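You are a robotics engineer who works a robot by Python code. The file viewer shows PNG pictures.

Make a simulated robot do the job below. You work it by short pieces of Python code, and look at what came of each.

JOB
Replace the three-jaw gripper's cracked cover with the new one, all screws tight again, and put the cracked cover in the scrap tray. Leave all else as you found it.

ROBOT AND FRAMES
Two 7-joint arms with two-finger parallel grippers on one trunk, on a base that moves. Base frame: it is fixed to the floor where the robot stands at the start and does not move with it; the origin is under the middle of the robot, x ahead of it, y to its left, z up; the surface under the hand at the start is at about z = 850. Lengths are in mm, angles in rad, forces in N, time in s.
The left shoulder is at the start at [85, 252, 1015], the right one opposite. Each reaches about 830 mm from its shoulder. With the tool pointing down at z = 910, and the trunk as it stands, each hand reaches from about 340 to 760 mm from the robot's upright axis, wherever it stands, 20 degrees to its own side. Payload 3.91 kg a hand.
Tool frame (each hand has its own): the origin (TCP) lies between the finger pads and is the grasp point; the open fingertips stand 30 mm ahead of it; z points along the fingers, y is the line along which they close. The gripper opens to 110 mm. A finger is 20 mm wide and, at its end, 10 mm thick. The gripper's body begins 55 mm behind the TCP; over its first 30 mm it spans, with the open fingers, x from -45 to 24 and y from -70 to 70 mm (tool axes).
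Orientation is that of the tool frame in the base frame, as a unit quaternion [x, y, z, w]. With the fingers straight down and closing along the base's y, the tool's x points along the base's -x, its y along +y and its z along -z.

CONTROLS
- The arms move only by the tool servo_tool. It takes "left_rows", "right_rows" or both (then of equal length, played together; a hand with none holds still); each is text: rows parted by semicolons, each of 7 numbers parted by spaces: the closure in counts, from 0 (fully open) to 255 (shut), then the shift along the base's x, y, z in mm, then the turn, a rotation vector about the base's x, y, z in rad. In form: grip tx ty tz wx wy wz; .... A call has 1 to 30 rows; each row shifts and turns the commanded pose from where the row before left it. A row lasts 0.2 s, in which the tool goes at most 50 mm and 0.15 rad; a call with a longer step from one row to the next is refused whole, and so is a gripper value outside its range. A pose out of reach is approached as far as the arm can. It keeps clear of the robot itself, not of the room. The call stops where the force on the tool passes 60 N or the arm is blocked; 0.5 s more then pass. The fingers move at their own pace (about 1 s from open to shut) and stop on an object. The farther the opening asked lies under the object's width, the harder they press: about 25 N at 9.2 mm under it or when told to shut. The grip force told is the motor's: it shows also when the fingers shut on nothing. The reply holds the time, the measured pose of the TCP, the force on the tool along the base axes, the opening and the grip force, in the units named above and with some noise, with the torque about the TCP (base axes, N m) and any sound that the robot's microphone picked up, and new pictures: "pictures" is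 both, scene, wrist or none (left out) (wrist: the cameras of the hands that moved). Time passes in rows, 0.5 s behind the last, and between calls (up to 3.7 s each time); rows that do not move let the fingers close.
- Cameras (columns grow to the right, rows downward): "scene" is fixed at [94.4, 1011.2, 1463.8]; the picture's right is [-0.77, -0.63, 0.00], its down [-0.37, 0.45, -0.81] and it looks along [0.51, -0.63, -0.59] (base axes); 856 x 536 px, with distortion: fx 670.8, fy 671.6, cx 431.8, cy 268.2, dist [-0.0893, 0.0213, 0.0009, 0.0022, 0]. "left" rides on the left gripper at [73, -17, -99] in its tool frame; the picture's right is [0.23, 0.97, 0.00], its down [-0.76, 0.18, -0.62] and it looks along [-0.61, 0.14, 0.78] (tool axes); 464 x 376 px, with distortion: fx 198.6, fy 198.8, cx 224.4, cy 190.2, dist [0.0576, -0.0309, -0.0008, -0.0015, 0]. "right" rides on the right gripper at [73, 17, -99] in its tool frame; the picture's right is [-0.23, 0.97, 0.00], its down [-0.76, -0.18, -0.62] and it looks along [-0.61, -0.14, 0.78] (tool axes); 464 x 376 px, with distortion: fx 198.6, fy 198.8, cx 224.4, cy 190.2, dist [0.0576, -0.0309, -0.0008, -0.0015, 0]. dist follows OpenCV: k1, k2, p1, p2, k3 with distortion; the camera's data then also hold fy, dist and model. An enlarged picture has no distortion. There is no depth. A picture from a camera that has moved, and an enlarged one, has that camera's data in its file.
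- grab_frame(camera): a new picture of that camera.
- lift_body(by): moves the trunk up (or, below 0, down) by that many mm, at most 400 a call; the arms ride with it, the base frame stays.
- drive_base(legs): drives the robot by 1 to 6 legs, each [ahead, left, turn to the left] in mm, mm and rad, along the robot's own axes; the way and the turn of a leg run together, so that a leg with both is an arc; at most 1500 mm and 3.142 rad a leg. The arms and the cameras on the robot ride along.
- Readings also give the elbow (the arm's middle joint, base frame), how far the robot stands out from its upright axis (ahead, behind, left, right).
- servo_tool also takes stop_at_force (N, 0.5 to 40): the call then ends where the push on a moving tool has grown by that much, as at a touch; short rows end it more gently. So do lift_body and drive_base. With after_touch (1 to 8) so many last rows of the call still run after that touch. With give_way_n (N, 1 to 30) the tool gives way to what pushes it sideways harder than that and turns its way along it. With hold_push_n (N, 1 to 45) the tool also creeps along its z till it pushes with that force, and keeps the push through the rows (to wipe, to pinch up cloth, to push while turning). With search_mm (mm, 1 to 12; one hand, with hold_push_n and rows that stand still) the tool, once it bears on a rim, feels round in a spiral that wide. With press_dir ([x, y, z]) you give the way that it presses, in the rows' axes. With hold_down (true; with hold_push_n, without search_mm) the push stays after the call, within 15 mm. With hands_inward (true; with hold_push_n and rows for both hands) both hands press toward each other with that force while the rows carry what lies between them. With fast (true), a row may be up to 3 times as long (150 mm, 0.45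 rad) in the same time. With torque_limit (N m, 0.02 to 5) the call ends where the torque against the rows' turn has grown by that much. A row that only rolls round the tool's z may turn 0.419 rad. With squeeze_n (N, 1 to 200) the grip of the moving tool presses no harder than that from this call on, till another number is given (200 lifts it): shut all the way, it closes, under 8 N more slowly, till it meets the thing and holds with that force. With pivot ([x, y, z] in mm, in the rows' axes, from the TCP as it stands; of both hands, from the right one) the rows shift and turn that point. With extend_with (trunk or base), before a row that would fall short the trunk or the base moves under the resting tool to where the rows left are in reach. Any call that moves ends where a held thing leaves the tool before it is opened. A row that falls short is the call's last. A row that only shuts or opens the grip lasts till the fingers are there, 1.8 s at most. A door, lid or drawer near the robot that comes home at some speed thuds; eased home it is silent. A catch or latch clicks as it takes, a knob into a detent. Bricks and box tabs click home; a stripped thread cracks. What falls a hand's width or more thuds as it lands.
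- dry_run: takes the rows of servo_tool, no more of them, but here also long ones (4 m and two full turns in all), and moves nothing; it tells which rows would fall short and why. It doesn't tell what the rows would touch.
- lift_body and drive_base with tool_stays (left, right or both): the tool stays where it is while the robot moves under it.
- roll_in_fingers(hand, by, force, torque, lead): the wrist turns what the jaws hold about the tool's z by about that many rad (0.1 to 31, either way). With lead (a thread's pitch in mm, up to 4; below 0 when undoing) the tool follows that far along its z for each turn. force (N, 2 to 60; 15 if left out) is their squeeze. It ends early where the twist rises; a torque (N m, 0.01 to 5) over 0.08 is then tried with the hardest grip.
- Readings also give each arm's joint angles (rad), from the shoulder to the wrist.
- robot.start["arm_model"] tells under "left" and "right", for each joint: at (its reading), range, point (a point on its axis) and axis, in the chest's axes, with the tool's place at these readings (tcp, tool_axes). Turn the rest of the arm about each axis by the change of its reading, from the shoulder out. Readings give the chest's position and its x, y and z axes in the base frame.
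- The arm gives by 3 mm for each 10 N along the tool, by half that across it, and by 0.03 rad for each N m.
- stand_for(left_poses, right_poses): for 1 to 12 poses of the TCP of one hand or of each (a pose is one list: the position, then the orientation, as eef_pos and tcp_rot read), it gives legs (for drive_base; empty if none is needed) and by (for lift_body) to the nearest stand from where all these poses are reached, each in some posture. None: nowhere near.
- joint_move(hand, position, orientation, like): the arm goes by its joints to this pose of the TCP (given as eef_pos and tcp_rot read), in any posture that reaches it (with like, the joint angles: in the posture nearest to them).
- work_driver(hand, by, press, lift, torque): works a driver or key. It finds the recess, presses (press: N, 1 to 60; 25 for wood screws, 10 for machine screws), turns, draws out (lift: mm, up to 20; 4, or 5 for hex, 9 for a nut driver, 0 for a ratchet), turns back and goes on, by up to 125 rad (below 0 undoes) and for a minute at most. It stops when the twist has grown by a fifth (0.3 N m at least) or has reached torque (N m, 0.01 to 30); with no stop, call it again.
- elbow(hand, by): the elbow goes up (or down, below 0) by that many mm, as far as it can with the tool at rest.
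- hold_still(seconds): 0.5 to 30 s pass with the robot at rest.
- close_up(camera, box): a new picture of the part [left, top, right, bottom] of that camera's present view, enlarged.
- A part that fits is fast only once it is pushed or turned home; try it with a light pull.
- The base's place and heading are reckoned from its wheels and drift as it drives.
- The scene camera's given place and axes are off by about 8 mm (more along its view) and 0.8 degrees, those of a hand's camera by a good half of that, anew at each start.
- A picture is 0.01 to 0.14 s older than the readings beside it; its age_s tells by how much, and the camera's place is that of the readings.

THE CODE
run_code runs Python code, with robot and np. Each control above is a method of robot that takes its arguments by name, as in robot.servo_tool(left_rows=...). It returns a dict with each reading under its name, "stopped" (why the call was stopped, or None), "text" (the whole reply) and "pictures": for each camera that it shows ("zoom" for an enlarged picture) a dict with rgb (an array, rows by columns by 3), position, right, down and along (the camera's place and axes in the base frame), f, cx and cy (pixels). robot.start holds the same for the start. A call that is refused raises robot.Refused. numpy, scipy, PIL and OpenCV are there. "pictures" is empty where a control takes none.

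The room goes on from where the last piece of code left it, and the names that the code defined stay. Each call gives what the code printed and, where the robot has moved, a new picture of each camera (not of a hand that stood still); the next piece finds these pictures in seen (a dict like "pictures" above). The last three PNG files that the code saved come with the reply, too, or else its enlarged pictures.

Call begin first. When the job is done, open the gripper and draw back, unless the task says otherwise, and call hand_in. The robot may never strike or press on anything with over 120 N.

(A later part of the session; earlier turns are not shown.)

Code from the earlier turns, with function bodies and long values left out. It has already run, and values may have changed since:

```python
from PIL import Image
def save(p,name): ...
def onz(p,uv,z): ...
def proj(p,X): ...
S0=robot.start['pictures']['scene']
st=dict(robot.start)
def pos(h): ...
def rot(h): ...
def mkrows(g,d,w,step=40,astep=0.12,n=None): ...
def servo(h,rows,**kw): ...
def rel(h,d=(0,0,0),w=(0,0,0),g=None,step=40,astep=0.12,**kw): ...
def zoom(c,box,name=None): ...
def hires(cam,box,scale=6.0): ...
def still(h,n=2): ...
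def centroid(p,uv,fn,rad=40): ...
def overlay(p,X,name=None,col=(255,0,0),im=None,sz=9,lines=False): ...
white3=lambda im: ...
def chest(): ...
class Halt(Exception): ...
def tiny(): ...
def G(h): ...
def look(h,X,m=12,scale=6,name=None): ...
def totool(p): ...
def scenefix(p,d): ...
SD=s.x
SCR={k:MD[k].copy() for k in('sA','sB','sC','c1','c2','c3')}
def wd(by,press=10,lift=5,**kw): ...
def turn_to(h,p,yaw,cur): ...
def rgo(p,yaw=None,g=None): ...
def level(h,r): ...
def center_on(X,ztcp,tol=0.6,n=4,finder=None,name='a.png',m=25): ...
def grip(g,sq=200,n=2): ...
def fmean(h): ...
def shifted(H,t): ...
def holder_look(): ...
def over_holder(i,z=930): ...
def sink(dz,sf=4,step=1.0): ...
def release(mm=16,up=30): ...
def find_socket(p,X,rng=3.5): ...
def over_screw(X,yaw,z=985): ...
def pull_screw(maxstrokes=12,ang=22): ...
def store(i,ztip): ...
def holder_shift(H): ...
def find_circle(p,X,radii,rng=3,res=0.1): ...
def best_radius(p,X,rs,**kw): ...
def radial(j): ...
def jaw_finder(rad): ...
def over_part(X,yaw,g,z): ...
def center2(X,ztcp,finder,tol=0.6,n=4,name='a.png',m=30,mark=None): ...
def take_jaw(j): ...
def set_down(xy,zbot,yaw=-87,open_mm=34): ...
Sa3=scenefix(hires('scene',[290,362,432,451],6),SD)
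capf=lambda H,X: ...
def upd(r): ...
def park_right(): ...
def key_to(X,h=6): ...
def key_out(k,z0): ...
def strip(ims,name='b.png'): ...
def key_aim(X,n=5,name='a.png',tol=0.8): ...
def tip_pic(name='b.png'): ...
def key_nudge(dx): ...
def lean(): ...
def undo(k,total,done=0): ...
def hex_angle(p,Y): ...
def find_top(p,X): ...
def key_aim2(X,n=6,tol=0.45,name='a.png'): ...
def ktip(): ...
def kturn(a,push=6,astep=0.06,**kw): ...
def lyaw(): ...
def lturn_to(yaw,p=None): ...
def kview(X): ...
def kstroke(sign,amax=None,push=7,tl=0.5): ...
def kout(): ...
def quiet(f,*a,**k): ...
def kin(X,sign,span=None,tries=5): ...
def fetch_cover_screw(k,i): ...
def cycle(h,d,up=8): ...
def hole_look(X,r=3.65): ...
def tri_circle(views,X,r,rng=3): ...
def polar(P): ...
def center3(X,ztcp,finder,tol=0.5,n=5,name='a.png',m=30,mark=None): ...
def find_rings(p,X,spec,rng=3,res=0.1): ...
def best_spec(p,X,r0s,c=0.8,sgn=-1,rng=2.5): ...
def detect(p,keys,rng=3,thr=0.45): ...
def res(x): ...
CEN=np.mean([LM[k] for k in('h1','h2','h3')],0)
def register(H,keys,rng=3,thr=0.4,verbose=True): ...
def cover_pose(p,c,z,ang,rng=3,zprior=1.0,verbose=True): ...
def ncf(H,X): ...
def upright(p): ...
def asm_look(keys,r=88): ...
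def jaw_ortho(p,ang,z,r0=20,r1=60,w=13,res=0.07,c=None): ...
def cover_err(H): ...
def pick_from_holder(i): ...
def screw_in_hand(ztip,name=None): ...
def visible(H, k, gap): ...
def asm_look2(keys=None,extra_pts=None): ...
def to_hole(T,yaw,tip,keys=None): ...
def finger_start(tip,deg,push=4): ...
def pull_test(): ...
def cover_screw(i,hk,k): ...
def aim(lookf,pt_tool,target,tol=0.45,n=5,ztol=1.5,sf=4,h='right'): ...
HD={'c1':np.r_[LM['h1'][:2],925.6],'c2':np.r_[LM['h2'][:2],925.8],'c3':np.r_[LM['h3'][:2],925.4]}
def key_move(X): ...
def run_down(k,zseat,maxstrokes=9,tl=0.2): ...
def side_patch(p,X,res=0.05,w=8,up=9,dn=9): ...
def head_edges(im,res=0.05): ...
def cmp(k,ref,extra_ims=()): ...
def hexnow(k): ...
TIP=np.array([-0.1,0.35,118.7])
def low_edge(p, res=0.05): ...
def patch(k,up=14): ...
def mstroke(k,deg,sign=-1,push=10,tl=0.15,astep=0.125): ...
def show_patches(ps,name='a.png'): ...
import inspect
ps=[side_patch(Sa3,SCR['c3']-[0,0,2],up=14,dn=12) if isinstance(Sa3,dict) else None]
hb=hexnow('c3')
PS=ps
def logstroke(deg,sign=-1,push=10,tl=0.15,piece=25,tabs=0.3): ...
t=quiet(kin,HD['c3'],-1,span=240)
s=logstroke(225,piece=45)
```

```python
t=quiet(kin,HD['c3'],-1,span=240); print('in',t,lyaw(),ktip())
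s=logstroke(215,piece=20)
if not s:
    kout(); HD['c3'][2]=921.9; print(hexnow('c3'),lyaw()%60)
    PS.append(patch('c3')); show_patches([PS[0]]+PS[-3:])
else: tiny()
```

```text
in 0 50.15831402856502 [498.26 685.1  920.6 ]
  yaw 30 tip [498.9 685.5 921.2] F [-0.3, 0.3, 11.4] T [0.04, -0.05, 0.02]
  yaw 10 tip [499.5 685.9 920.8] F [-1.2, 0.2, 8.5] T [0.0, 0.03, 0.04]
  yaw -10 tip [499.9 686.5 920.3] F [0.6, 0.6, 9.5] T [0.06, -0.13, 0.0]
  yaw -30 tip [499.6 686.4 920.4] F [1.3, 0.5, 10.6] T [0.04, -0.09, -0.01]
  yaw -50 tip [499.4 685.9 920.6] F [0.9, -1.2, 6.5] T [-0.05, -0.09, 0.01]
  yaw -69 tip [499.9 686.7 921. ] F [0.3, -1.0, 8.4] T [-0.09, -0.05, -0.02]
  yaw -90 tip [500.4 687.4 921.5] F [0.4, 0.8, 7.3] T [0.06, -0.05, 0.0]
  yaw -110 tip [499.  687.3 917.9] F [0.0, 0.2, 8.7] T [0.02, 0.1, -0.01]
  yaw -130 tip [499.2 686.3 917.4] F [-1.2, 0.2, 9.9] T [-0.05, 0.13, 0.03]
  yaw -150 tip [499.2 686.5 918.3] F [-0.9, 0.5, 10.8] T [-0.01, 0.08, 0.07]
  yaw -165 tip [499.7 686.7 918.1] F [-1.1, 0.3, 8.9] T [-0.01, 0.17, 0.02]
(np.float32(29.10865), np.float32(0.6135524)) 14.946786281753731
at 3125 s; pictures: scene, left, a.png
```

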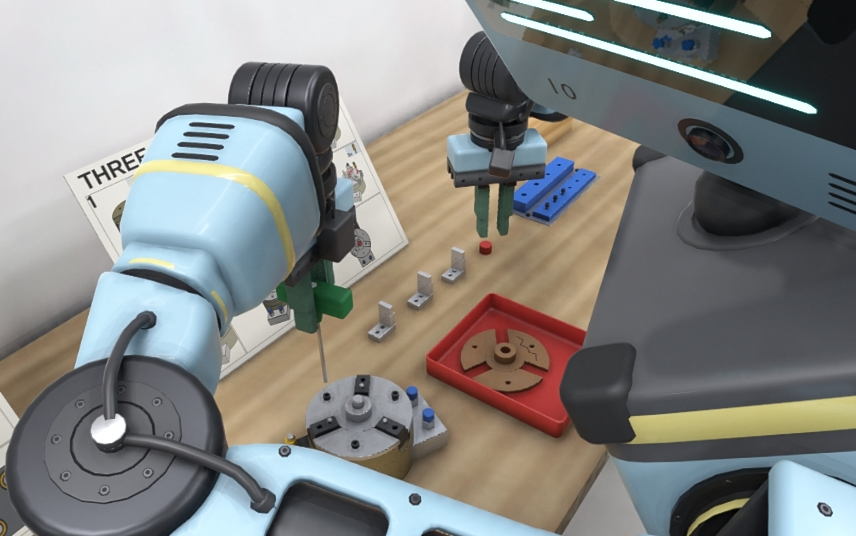

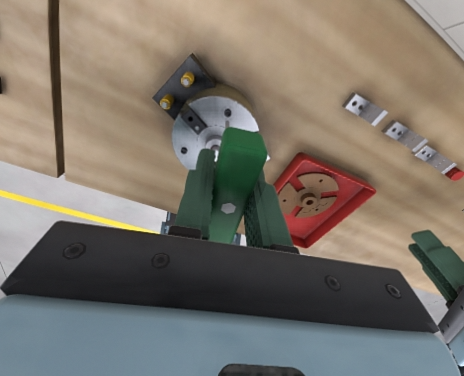

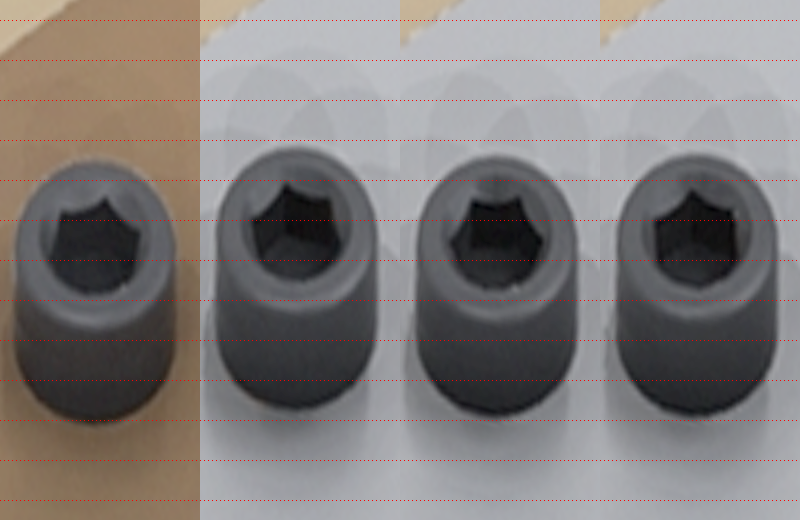

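```python
HD['c3'][2]=922.1
def tmean(n=6):
    T=[];F=[]
    for i in range(n):
        upd(robot.hold_still(seconds=0.5)); T.append(st['left_ft_torque']); F.append(st['left_wrist_force'])
    return np.round(np.mean(T,0),3),np.round(np.mean(F,0),1)
def kin2(k,sign,span,tries=4):
    for t in range(tries):
        quiet(kin,HD[k],sign,span=span)
        d=HD[k][2]-np.mean([ (still('left'),ktip()[2])[1] for i in range(2)])
        if d>2.8: return d
        print(' shallow %.1f'%d); kout()
    raise Halt('shallow')
for i in range(3):
    h0=hexnow('c3')[0]
    d=kin2('c3',-1,40); y0=lyaw(); T0=tmean(4)
    o=servo('left',mkrows(255,[0,0,0],[0,0,-np.radians(25)],astep=0.05),hold_push_n=10,pivot=rot('left').apply(TIP).tolist(),torque_limit=0.3)
    y1=lyaw(); T1=tmean(); z=ktip()[2]; kout(); h1=hexnow('c3')[0]
    print('depth %.1f hex %.1f -> %.1f | key %.1f -> %.1f'%(d,h0,h1,y0%60,y1%60),'T',T0,T1,'z %.1f'%z)
    PS.append(patch('c3'))
show_patches([PS[0]]+PS[-4:])
```

```text
depth 3.9 hex 29.1 -> 26.6 | key 24.7 -> 59.7 T (array([-0.13,  0.09, -0.01]), array([-1.2, -0.9,  6.1])) (array([-0.12,  0.03,  0.  ]), array([-0.8, -0.6,  7.6])) z 917.7
depth 3.8 hex 27.7 -> 23.1 | key 24.5 -> 60.0 T (array([ 0.05, -0.02, -0.01]), array([0.4, 0.9, 5.9])) (array([ 0.01, -0.1 ,  0.02]), array([0.8, 0.3, 9.6])) z 917.9
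depth 4.3 hex 24.4 -> 21.4 | key 22.7 -> 57.6 T (array([ 0.02,  0.01, -0.  ]), array([0.2, 0.2, 6. ])) (array([-0.04, -0.04,  0.02]), array([ 0.2, -0.4,  8.7])) z 918.1
at 3206 s; pictures: scene, left, a.png
```

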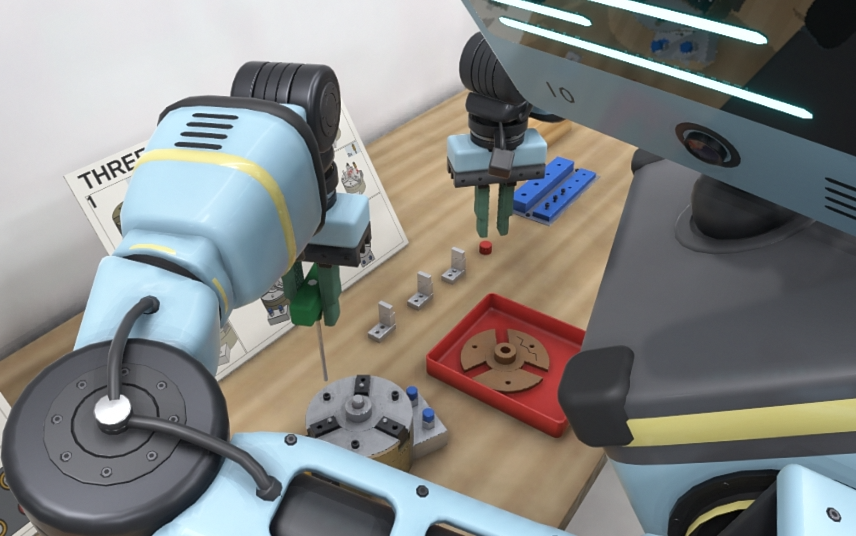

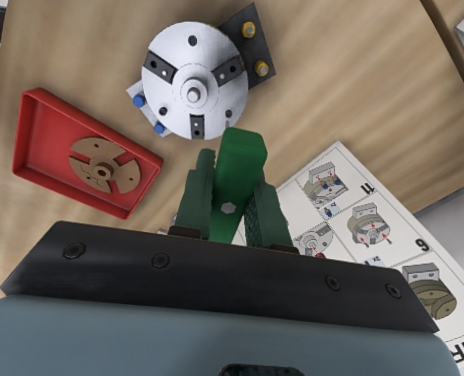

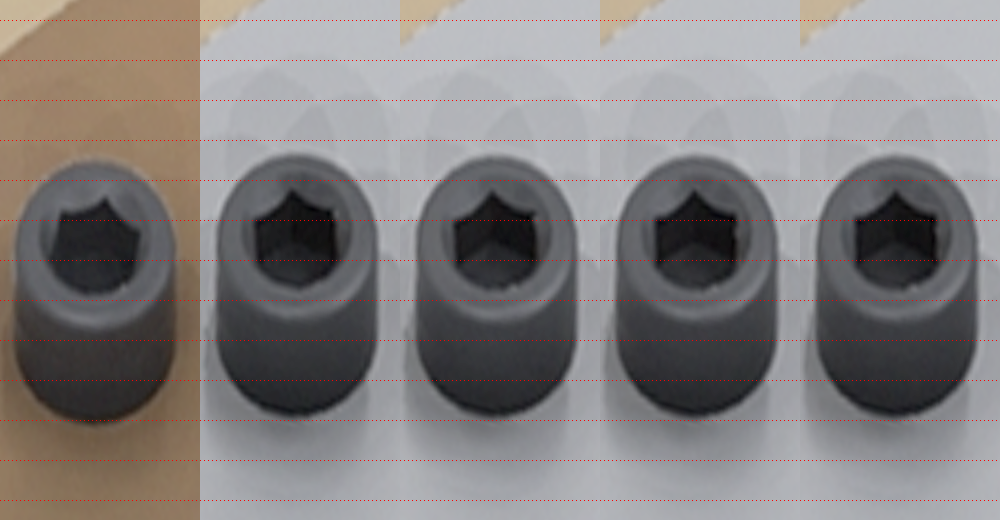

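```python
import linecache
print(kin.__code__.co_filename, wd.__code__.co_filename, kstroke.__code__.co_filename, run_down.__code__.co_filename, lturn_to.__code__.co_filename)
fs=sorted({(f.__code__.co_filename,n) for n,f in globals().items() if inspect.isfunction(f)})
from collections import defaultdict
dd=defaultdict(list)
for a,b in fs: dd[a].append(b)
for a in dd: print(a,dd[a])
tiny()
```

```text
code100 code57 code97 code128 code96
code1 ['save']
code100 ['kin']
code102 ['fetch_cover_screw']
code105 ['cycle', 'hole_look']
code107 ['polar', 'tri_circle']
code108 ['center3']
code11 ['ok']
code113 ['best_spec', 'find_rings']
code114 ['detect', 'res']
code115 ['register']
code117 ['cover_pose', 'ncf', 'upright']
code118 ['AL', 'asm_look']
code12 ['ony']
code120 ['jaw_ortho']
code122 ['cover_err']
code123 ['pick_from_holder', 'screw_in_hand']
code124 ['asm_look2', 'to_hole', 'visible']
code125 ['finger_start', 'pull_test']
code126 ['cover_screw']
code127 ['aim', 'f']
code128 ['key_move', 'run_down']
code131 ['cmp', 'head_edges', 'side_patch']
code132 ['hexnow']
code139 ['low_edge', 'mstroke', 'patch', 'show_patches']
code146 ['logstroke']
code148 ['kin2', 'tmean']
code16 ['safe']
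code17 ['boxof', 'calview', 'mosaic', 'still']
code18 ['calibrate', 'fixp', 'holes_in', 'match']
code19 ['calibrate2', 'holder_pts']
code21 ['centroid', 'ortho', 'white']
code23 ['plane_of']
code24 ['onx']
code25 ['fingerview', 'overlay']
code26 ['goto']
code27 ['white2']
code28 ['white3']
code3 ['camD', 'camK', 'camR', 'onz', 'proj', 'ray', 'tri']
code30 ['base', 'drive_to', 'rob2w']
code31 ['chest', 'fk', 'iks', 'quat7']
code34 ['margins']
code35 ['must']
code36 ['pnp_shift']
code37 ['pnp_full', 'tiny']
code38 ['nominal']
code39 ['calibrate3', 'camT', 'corner', 'nomcam', 'toolpose', 'withpose']
code4 ['down', 'dry', 'mkrows', 'move', 'pos', 'rel', 'rot', 'servo', 'show']
code40 ['G', 'look', 'ring', 'totool']
code43 ['loc', 'model']
code44 ['heightof', 'scenefix']
code48 ['ik_near']
code5 ['grab', 'zoom']
code55 ['key_down', 'key_look', 'key_over']
code57 ['extra', 'wd']
code58 ['crop', 'ruler', 'sz']
code59 ['key_up']
code60 ['straighten', 'yaw_of']
code62 ['find_head', 'hull_mask', 'key_mask']
code64 ['gapc', 'level', 'park_left', 'rgo', 'turn_to']
code65 ['center_on', 'grip']
code66 ['fmean']
code69 ['holder_look', 'over_holder', 'shifted']
code70 ['sink']
code71 ['find_socket', 'over_screw', 'release']
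code72 ['pull_screw', 'store']
code73 ['holder_shift']
code75 ['best_radius', 'find_circle']
code76 ['center2', 'jaw_finder', 'over_part', 'radial', 'take_jaw']
code79 ['set_down']
code81 ['capf']
code82 ['upd']
code83 ['key_to', 'park_right']
code85 ['key_out', 'strip']
code87 ['key_aim']
code89 ['tip_pic']
code9 ['hires']
code90 ['key_nudge']
code91 ['lean', 'undo']
code93 ['find_top', 'hex_angle', 'key_aim2']
code94 ['ktip', 'kturn']
code96 ['lturn_to', 'lyaw']
code97 ['kout', 'kstroke', 'kview']
code98 ['quiet']
at 3206 s; pictures: a.png
```

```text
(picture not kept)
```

```python
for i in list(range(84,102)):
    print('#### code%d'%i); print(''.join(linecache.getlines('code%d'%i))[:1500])
tiny()
```

```text
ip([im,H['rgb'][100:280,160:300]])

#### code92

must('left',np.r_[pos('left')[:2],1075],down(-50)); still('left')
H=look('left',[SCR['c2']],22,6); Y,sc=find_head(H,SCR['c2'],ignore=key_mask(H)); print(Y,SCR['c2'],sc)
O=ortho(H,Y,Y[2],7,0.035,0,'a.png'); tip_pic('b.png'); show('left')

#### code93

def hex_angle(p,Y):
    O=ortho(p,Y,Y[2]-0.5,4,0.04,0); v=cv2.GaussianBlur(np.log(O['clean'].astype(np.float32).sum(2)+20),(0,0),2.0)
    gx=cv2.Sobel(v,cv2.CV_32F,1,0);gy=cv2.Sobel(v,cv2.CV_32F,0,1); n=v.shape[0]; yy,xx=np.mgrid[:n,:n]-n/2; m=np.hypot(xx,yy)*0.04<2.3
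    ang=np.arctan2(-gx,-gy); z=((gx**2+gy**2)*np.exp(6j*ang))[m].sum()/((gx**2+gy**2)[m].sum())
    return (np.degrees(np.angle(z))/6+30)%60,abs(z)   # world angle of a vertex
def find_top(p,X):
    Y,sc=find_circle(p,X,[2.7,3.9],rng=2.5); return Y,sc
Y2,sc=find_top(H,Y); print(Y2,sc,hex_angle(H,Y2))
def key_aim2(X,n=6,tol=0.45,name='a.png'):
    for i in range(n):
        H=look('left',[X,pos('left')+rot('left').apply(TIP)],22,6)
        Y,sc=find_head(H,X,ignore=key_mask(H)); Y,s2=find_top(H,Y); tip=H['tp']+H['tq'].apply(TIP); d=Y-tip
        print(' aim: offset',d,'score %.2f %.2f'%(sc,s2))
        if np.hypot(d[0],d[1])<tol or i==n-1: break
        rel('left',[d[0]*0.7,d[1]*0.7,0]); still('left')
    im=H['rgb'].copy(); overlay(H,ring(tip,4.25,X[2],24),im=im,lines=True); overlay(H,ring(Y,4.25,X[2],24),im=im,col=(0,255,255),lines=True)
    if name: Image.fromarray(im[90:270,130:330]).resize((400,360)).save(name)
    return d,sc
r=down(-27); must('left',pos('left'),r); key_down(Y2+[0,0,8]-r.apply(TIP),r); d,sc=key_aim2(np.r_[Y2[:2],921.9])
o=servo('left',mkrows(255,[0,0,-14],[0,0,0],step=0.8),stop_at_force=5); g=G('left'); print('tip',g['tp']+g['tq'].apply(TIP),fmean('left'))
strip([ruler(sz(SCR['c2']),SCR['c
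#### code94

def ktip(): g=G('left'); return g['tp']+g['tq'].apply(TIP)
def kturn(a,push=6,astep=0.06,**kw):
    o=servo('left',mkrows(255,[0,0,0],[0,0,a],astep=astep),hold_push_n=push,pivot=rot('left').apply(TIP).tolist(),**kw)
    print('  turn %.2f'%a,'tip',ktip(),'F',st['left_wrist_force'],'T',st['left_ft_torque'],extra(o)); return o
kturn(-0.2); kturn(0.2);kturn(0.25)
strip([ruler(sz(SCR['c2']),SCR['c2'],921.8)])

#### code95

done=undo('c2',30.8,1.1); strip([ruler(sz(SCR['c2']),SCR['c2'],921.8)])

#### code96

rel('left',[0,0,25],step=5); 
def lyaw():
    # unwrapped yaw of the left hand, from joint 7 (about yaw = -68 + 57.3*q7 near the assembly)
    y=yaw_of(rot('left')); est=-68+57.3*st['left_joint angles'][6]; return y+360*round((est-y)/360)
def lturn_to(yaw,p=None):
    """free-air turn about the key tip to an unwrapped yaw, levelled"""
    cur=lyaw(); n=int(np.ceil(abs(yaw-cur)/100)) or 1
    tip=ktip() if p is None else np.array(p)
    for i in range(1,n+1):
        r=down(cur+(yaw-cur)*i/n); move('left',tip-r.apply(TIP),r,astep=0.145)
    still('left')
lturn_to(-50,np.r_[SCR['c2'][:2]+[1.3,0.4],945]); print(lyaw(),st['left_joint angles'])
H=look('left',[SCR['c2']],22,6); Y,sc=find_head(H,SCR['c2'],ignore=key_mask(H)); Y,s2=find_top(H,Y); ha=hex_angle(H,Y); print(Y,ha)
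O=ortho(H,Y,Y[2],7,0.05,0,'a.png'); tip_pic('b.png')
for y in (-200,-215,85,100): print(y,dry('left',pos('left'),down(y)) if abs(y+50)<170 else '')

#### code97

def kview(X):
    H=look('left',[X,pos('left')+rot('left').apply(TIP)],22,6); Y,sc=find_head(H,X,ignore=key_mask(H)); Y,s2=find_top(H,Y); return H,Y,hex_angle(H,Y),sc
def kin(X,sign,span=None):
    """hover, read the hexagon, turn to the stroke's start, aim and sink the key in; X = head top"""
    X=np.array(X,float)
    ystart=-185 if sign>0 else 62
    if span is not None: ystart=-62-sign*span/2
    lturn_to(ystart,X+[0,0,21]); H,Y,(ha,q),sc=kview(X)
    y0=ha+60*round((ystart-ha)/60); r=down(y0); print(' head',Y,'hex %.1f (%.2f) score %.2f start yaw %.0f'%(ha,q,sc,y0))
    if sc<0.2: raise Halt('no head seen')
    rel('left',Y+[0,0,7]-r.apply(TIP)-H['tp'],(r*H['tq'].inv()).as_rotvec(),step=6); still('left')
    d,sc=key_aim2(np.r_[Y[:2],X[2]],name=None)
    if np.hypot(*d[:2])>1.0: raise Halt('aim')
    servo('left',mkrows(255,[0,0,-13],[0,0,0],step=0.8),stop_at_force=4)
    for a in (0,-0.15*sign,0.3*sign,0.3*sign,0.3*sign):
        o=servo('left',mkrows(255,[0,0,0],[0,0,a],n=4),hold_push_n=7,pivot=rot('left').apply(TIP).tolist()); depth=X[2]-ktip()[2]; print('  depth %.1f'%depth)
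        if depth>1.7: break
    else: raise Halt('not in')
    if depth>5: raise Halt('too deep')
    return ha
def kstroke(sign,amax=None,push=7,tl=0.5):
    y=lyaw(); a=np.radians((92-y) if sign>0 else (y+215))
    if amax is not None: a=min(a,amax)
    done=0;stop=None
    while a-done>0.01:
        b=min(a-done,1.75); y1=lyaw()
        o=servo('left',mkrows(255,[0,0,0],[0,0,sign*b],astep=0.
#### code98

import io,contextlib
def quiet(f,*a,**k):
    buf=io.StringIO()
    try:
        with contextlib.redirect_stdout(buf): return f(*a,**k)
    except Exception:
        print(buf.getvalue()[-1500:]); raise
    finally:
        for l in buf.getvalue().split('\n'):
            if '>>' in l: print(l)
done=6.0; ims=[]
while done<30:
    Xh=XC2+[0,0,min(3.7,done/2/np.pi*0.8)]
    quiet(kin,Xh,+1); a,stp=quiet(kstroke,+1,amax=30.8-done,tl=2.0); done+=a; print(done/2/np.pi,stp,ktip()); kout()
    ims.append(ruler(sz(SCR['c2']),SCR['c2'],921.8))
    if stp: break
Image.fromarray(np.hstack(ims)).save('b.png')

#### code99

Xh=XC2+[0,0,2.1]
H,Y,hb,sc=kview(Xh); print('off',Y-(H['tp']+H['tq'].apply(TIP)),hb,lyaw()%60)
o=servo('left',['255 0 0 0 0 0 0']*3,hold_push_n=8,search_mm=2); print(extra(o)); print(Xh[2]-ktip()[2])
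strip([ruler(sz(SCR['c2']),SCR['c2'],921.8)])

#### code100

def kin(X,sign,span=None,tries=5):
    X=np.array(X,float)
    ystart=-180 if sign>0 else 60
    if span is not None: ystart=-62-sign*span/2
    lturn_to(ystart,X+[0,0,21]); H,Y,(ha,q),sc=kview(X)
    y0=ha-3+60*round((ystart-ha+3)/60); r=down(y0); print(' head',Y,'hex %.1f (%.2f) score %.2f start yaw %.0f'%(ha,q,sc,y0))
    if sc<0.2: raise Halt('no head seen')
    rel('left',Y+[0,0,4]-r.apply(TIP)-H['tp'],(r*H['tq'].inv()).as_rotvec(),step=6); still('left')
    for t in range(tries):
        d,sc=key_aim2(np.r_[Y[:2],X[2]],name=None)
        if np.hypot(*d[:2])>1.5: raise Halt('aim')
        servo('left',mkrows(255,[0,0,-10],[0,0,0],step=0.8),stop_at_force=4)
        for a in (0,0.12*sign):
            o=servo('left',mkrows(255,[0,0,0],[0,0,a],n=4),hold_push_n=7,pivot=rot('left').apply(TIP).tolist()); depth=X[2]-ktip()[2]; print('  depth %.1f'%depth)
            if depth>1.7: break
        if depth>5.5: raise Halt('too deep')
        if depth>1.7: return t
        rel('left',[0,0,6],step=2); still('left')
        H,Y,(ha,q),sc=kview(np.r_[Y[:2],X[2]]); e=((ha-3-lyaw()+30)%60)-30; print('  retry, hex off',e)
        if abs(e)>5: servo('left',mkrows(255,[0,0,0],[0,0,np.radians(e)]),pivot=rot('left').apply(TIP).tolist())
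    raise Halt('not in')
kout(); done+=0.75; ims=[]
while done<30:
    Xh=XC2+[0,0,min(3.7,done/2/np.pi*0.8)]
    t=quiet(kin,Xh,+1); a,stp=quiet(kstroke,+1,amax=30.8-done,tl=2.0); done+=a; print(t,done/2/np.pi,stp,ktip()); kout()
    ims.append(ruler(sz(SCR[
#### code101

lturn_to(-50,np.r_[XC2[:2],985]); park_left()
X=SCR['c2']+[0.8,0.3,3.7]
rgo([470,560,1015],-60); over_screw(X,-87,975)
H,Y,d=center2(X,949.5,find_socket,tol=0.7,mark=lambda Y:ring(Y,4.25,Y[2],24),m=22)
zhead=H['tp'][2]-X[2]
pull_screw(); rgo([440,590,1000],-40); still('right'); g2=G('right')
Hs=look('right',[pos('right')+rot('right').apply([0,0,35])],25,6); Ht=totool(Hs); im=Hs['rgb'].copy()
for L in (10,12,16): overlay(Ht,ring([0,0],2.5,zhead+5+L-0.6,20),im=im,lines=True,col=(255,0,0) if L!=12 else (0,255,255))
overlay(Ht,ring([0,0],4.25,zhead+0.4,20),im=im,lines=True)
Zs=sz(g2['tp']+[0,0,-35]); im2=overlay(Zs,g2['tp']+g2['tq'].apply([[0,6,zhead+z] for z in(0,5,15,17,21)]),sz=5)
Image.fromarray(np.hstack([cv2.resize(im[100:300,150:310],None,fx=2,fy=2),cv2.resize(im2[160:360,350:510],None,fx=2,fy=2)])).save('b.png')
at 3206 s; pictures: a.png
```

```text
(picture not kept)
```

```python
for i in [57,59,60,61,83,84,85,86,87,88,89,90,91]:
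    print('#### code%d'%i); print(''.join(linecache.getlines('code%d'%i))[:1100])
tiny()
```

```text
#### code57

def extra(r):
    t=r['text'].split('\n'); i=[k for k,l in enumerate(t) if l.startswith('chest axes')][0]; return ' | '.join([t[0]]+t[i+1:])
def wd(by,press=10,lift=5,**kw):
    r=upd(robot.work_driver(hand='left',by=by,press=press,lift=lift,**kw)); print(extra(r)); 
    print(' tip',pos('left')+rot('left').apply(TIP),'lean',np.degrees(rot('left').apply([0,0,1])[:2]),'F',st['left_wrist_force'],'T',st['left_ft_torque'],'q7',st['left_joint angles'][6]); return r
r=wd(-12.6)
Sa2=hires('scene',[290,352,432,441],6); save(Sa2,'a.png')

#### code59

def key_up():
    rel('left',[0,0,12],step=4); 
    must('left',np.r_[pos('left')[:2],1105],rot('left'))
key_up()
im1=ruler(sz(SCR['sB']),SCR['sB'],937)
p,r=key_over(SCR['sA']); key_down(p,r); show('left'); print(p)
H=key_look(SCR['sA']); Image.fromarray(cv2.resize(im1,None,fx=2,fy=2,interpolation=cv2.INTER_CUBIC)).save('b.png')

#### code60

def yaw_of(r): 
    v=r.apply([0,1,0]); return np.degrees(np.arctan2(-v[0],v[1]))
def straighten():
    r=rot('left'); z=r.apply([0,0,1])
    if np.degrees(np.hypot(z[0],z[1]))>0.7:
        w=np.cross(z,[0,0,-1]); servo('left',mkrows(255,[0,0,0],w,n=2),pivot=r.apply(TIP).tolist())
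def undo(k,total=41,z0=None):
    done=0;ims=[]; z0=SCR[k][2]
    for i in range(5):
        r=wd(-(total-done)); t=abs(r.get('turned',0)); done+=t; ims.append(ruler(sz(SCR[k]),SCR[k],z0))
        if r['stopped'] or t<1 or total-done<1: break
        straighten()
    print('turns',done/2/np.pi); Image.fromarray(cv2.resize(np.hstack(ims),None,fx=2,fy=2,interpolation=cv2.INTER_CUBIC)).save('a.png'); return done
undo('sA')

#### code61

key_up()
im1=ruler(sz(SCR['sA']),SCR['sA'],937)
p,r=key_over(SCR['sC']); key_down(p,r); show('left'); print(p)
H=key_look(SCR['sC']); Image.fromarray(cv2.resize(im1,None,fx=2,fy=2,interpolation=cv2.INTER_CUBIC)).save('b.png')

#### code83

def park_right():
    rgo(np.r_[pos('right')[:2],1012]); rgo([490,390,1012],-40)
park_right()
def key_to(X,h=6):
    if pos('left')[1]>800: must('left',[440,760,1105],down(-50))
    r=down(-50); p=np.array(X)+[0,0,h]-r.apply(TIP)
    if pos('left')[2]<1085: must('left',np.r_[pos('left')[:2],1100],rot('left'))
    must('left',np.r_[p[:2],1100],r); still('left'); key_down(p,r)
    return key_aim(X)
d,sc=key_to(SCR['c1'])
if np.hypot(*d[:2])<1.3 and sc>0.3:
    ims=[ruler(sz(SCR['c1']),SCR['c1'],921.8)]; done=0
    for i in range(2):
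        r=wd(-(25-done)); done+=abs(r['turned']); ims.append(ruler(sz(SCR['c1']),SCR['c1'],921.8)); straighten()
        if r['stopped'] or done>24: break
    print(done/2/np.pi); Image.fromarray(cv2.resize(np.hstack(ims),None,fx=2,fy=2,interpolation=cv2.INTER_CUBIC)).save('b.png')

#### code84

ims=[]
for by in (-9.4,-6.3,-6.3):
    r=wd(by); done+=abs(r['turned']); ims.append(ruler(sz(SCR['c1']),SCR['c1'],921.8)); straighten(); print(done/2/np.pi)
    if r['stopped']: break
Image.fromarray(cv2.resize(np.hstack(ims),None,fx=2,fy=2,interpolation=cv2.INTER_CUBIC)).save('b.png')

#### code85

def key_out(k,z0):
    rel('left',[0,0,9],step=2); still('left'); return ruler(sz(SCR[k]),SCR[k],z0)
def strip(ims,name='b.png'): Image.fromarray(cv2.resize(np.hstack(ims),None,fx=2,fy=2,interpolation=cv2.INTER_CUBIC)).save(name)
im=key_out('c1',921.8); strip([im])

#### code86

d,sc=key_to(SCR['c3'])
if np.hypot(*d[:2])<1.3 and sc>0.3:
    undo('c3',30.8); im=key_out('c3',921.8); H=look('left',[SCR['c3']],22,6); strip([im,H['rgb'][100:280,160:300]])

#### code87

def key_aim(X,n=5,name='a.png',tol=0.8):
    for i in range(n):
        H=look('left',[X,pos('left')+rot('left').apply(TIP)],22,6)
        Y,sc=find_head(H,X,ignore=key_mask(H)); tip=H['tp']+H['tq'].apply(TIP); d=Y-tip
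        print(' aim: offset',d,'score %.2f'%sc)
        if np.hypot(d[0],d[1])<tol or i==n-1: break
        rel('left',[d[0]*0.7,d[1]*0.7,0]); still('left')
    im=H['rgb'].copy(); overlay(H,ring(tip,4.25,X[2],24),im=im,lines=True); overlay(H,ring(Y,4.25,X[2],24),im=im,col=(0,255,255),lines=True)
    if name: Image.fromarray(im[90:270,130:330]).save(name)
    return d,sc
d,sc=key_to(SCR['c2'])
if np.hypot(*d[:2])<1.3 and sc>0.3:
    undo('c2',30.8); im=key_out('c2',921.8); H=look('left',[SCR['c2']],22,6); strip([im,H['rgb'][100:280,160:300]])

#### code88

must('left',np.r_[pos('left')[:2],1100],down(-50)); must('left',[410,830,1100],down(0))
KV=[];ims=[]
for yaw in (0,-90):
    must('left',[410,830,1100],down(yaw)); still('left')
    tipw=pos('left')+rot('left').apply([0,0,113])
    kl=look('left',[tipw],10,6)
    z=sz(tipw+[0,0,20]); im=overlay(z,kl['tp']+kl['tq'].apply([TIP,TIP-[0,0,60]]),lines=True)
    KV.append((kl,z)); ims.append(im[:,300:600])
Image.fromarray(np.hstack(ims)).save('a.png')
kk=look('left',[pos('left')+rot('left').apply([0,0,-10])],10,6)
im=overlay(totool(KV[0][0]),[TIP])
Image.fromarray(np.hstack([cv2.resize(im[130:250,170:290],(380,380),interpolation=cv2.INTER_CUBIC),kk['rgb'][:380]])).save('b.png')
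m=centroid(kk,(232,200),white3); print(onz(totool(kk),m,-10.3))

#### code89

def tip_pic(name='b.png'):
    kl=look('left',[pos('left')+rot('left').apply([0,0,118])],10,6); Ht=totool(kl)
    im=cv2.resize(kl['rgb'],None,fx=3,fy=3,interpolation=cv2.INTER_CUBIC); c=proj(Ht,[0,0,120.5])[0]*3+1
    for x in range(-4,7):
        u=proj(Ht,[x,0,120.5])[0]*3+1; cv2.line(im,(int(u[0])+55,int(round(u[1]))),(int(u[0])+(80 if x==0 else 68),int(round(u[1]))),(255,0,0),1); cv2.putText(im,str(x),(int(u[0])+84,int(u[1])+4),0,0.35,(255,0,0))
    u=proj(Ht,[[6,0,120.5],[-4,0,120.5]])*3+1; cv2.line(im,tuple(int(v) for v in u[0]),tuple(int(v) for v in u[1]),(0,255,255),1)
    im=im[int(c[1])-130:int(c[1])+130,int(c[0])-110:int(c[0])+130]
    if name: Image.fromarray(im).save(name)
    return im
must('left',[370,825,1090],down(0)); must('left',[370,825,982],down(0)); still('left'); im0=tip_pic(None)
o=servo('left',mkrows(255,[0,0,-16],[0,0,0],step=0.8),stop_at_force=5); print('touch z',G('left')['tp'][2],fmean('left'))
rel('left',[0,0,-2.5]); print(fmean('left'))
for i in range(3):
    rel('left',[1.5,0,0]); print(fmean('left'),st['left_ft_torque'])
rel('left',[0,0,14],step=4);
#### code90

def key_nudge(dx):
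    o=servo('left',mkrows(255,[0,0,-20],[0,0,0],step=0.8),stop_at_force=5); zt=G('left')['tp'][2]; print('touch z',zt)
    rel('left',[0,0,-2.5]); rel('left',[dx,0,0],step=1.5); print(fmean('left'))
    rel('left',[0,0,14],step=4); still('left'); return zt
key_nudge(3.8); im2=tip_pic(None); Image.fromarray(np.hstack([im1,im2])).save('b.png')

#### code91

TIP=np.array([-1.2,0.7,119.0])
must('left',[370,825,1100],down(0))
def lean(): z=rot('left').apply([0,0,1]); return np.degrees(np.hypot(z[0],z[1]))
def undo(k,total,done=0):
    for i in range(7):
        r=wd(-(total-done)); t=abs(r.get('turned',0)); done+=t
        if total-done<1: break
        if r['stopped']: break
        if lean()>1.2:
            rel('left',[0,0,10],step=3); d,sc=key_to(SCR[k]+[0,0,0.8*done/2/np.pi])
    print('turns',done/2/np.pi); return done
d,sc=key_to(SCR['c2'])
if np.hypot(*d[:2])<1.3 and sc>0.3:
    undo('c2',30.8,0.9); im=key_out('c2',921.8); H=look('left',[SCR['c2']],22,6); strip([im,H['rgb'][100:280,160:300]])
at 3206 s; pictures: a.png
```

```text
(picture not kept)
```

```python
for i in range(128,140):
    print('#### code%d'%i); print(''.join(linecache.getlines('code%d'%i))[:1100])
tiny()
```

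```text
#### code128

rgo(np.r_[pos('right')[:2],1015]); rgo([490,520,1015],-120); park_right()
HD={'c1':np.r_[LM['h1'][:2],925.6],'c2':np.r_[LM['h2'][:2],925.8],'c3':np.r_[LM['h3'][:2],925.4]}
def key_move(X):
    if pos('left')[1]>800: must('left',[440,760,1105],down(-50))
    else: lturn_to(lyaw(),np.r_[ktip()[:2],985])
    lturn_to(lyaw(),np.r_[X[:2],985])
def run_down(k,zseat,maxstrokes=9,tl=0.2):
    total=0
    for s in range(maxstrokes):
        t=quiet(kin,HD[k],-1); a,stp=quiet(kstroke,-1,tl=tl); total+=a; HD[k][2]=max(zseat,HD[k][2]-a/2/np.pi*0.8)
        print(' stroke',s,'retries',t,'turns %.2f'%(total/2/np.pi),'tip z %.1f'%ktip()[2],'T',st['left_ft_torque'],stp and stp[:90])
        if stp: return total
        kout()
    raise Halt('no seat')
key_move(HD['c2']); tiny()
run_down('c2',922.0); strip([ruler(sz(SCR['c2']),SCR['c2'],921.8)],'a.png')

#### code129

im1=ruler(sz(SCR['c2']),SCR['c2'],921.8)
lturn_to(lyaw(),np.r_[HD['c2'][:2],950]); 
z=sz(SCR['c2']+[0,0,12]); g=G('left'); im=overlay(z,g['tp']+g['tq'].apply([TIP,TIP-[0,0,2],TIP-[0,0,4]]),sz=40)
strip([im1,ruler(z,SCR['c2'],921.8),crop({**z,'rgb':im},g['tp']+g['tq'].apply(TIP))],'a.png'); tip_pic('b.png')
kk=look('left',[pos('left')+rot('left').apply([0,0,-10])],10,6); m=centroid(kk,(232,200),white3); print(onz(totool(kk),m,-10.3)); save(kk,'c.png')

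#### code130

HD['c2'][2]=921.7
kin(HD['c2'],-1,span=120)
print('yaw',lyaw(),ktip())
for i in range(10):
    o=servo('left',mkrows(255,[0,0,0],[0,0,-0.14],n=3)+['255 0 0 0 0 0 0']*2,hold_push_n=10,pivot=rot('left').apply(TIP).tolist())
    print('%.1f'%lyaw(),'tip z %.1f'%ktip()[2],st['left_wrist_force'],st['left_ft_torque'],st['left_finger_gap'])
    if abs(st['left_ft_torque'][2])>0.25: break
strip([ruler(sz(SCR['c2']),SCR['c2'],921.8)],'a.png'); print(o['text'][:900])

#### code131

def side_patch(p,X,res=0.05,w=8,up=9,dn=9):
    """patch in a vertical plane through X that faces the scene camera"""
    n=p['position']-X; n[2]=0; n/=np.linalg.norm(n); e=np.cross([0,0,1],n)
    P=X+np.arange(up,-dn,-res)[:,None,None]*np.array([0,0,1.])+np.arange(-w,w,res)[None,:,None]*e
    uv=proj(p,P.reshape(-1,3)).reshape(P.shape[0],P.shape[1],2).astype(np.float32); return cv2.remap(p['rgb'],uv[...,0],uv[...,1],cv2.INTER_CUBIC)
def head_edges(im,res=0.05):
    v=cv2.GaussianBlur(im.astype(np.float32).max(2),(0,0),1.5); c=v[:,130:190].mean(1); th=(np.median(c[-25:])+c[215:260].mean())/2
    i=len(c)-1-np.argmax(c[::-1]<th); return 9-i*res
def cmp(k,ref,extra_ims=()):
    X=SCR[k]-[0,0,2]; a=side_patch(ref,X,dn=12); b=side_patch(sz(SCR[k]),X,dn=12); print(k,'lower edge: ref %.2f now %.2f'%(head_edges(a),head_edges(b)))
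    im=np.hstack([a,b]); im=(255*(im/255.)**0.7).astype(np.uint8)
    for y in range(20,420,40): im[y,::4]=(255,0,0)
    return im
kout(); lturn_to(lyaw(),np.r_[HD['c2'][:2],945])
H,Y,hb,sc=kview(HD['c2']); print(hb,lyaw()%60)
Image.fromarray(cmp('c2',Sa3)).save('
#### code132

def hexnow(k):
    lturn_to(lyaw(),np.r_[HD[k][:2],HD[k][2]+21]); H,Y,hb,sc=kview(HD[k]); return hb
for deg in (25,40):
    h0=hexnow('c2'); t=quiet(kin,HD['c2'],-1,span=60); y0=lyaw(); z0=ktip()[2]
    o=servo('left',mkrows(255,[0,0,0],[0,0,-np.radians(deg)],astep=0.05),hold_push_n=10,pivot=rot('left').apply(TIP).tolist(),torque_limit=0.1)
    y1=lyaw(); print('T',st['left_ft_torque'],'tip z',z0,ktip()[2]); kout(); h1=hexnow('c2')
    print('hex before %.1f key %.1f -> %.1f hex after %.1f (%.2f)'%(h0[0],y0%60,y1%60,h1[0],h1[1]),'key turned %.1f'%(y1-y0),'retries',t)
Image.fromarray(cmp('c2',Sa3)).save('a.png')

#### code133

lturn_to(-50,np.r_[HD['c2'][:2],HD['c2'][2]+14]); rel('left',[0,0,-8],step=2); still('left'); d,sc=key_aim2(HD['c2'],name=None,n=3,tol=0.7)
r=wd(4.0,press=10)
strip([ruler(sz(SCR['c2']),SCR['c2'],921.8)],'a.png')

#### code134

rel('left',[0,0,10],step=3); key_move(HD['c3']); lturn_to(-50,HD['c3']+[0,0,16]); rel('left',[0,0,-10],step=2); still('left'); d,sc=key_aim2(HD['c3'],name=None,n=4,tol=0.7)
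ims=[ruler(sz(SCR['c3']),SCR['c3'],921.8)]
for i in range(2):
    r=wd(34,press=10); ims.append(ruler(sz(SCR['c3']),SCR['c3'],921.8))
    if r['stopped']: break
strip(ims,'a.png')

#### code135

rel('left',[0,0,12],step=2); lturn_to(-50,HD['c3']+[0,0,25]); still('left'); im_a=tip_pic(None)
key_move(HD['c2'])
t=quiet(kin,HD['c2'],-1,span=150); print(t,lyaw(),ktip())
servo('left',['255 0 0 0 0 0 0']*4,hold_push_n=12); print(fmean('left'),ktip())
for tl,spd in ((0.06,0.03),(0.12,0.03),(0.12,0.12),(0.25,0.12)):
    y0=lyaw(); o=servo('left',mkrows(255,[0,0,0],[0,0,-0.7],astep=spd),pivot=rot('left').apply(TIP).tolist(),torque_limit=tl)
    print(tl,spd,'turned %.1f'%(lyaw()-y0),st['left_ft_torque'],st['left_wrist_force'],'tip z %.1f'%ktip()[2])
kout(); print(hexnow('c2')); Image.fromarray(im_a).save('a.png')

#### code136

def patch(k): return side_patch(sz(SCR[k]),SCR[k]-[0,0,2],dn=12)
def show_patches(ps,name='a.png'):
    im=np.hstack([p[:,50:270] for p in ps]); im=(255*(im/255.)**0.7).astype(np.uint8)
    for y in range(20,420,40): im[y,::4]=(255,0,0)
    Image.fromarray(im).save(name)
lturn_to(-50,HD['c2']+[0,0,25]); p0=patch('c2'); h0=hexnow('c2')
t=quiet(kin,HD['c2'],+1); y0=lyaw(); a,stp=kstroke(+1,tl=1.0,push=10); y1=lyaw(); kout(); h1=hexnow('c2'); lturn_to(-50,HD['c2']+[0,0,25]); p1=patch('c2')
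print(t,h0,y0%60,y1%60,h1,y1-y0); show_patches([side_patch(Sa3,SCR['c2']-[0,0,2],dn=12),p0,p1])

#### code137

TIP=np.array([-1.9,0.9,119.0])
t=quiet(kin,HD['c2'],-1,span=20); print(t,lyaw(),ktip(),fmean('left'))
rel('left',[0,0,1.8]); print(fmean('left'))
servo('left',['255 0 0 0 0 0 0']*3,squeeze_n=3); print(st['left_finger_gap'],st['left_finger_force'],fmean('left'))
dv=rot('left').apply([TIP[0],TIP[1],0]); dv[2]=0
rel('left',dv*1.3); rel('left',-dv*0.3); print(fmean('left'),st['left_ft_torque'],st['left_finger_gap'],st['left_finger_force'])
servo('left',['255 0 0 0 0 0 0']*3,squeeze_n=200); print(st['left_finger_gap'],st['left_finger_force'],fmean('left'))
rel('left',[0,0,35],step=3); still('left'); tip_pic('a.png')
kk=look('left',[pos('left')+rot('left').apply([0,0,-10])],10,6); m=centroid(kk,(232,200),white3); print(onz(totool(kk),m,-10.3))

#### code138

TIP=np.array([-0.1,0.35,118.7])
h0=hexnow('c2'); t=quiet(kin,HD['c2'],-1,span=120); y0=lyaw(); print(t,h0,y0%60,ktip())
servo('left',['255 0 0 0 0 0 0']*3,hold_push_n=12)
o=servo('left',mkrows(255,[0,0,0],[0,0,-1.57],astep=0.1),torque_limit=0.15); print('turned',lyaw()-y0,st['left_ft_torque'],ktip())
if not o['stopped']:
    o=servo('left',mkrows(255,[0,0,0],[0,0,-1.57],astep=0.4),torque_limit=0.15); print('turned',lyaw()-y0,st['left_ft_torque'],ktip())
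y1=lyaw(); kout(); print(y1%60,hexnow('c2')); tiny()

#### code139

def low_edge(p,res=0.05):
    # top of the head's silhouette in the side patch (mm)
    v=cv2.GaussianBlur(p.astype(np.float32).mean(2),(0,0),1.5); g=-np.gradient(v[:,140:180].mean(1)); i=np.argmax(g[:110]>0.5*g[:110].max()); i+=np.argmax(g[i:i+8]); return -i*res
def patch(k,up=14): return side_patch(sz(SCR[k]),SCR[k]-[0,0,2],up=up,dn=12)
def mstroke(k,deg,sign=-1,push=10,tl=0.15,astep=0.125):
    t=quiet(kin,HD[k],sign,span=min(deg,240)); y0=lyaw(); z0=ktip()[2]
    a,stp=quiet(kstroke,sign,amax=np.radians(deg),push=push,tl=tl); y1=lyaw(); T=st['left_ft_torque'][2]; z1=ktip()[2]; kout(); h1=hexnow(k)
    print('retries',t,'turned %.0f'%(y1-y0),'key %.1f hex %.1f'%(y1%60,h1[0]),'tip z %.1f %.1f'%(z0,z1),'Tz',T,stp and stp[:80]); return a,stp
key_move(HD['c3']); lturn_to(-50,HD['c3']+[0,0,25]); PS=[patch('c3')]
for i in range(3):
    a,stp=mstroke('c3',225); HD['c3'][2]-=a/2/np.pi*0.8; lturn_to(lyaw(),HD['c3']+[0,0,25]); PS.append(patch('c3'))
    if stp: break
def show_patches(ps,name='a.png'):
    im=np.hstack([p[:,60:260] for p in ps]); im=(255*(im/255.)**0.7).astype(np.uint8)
at 3206 s; pictures: a.png
```

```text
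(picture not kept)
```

```python
import re
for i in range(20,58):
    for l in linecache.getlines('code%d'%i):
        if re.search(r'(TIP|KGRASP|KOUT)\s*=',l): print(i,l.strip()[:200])
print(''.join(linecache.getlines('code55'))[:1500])
lturn_to(-50,HD['c3']+[0,0,45])
kk=look('left',[pos('left')+rot('left').apply([0,0,-10])],10,6); m=centroid(kk,(232,200),white3); print('top',onz(totool(kk),m,-10.3)); save(kk,'c.png')
ims=[]
for yaw in (-30,-120):
    lturn_to(yaw,HD['c3']+[0,0,30]); g=G('left')
    z=hires('scene',[270,270,380,400],6) if False else None
    c=proj(scenefix(S0,SD),g['tp']+g['tq'].apply([0,0,70]))[0]
    z=scenefix(zoom('scene',[c[0]-100,c[1]-63,c[0]+100,c[1]+63]),SD)
    im=overlay(z,g['tp']+g['tq'].apply([[0,0,118.7],[0,0,10]]),lines=True); ims.append(im[:,280:580]); print(np.degrees(g['tq'].apply([0,0,1])[:2]))
Image.fromarray(np.hstack(ims)).resize((1200,1072)).save('a.png')
```

```text
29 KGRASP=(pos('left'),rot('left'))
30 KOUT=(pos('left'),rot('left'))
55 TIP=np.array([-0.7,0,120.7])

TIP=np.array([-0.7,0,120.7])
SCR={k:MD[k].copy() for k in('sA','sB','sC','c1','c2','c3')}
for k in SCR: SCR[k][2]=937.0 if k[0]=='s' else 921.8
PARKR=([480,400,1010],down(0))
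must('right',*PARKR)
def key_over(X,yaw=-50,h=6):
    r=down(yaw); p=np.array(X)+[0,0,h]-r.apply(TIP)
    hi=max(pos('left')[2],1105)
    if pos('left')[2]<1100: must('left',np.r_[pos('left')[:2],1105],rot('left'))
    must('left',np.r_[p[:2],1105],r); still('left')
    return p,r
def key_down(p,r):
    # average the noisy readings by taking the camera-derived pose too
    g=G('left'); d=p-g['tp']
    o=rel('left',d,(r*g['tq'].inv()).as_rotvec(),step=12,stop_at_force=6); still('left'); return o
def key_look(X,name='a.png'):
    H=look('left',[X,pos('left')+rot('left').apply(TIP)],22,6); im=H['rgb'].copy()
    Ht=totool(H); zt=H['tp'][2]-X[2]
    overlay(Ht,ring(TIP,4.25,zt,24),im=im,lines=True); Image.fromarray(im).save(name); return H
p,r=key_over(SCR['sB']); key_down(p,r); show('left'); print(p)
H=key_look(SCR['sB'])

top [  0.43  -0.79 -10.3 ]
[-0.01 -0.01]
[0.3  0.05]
at 3212 s; pictures: scene, left, c.png, a.png
```

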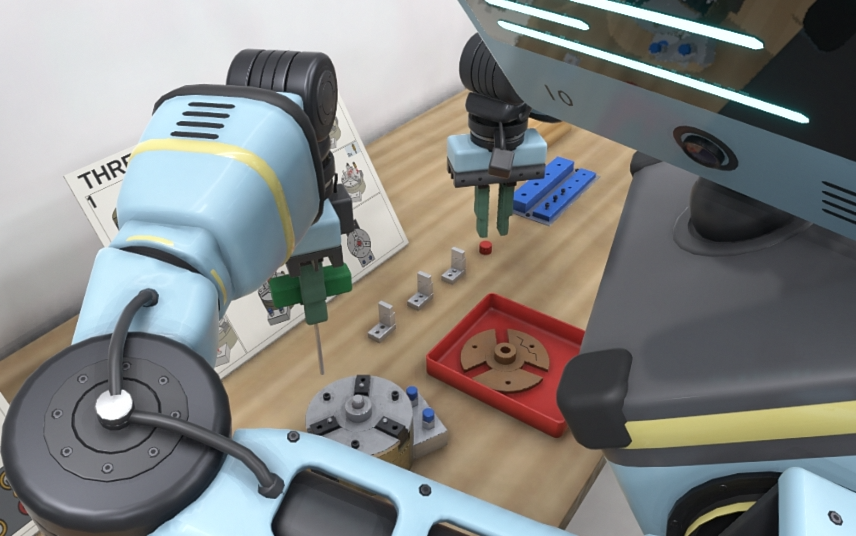

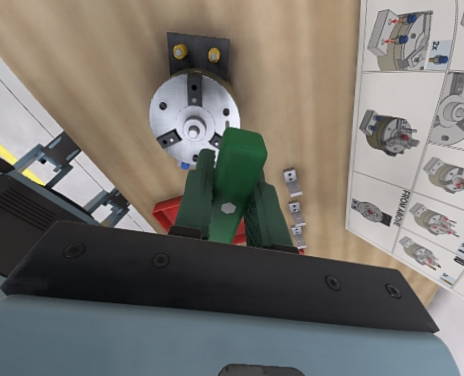

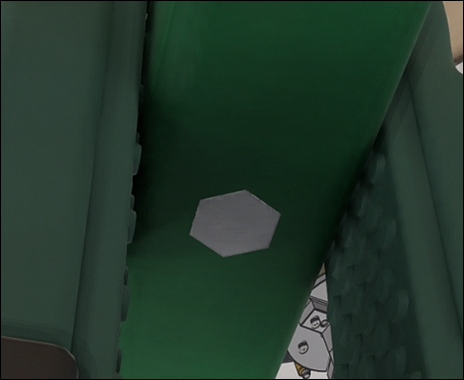

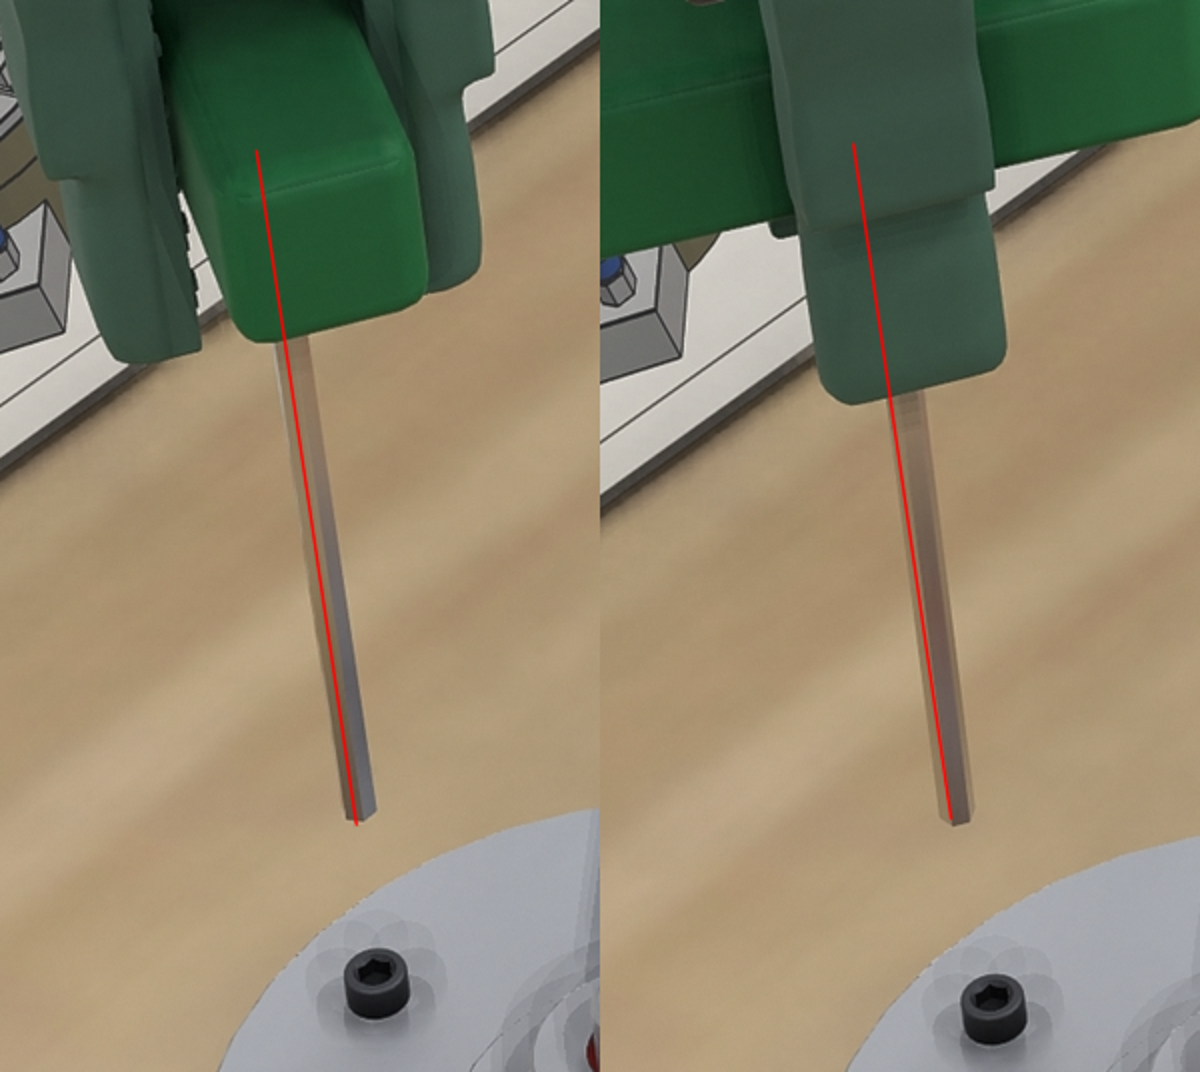

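```python
lturn_to(-120,HD['c3']+[0,0,50])
print(Sa3['rgb'].shape,{k:v for k,v in Sa3.items() if k!='rgb'})
now=scenefix(hires('scene',[290,352,432,441],6),SD)
def cmp_patch(X,w=10,up=8,dn=8):
    return np.vstack([side_patch(p,np.array(X,float),w=w,up=up,dn=dn) for p in (Sa3,now)])
pts=[]
C3=np.r_[CEN[:2],917.3]
for a,r,z in [(8,55,917.3),(-20,55,917.3),(-85,55,917.3),(128,14,930),(40,55,917.3)]:
    pts.append(np.r_[C3[:2]+r*np.array([np.cos(np.radians(a)),np.sin(np.radians(a))]),z])
ims=[]
for X in pts:
    a=side_patch(Sa3,X,w=6,up=8,dn=8); b=side_patch(now,X,w=6,up=8,dn=8); ims.append(np.vstack([a,b]))
Image.fromarray(np.hstack(ims)).save('a.png')
A=Sa3['rgb'];B=now['rgb']; print(A.shape,B.shape)
Image.fromarray(np.vstack([A,B])).save('b.png')
```

```text
(536, 856, 3) {'f': np.float64(3967.9), 'cx': np.float64(851.9), 'cy': np.float64(-555.0), 'cam': 'scene', 'position': array([  92.16, 1004.5 , 1461.74]), 'right': array([-0.78, -0.62, -0.01]), 'down': array([-0.36,  0.47, -0.8 ]), 'along': array([ 0.51, -0.63, -0.59]), 'raw': {'position': array([  94.4, 1011.2, 1463.8]), 'right': array([-0.77, -0.63,  0.  ]), 'down': array([-0.37,  0.45, -0.81]), 'along': array([ 0.51, -0.63, -0.59])}, 'all': [(array([  94.4, 1011.2, 1463.8]), array([[-0.77, -0.63,  0.  ],
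       [-0.37,  0.45, -0.81],
       [ 0.51, -0.63, -0.59]]))]}
(536, 856, 3) (537, 856, 3)
at 3213 s; pictures: scene, left, a.png, b.png
```

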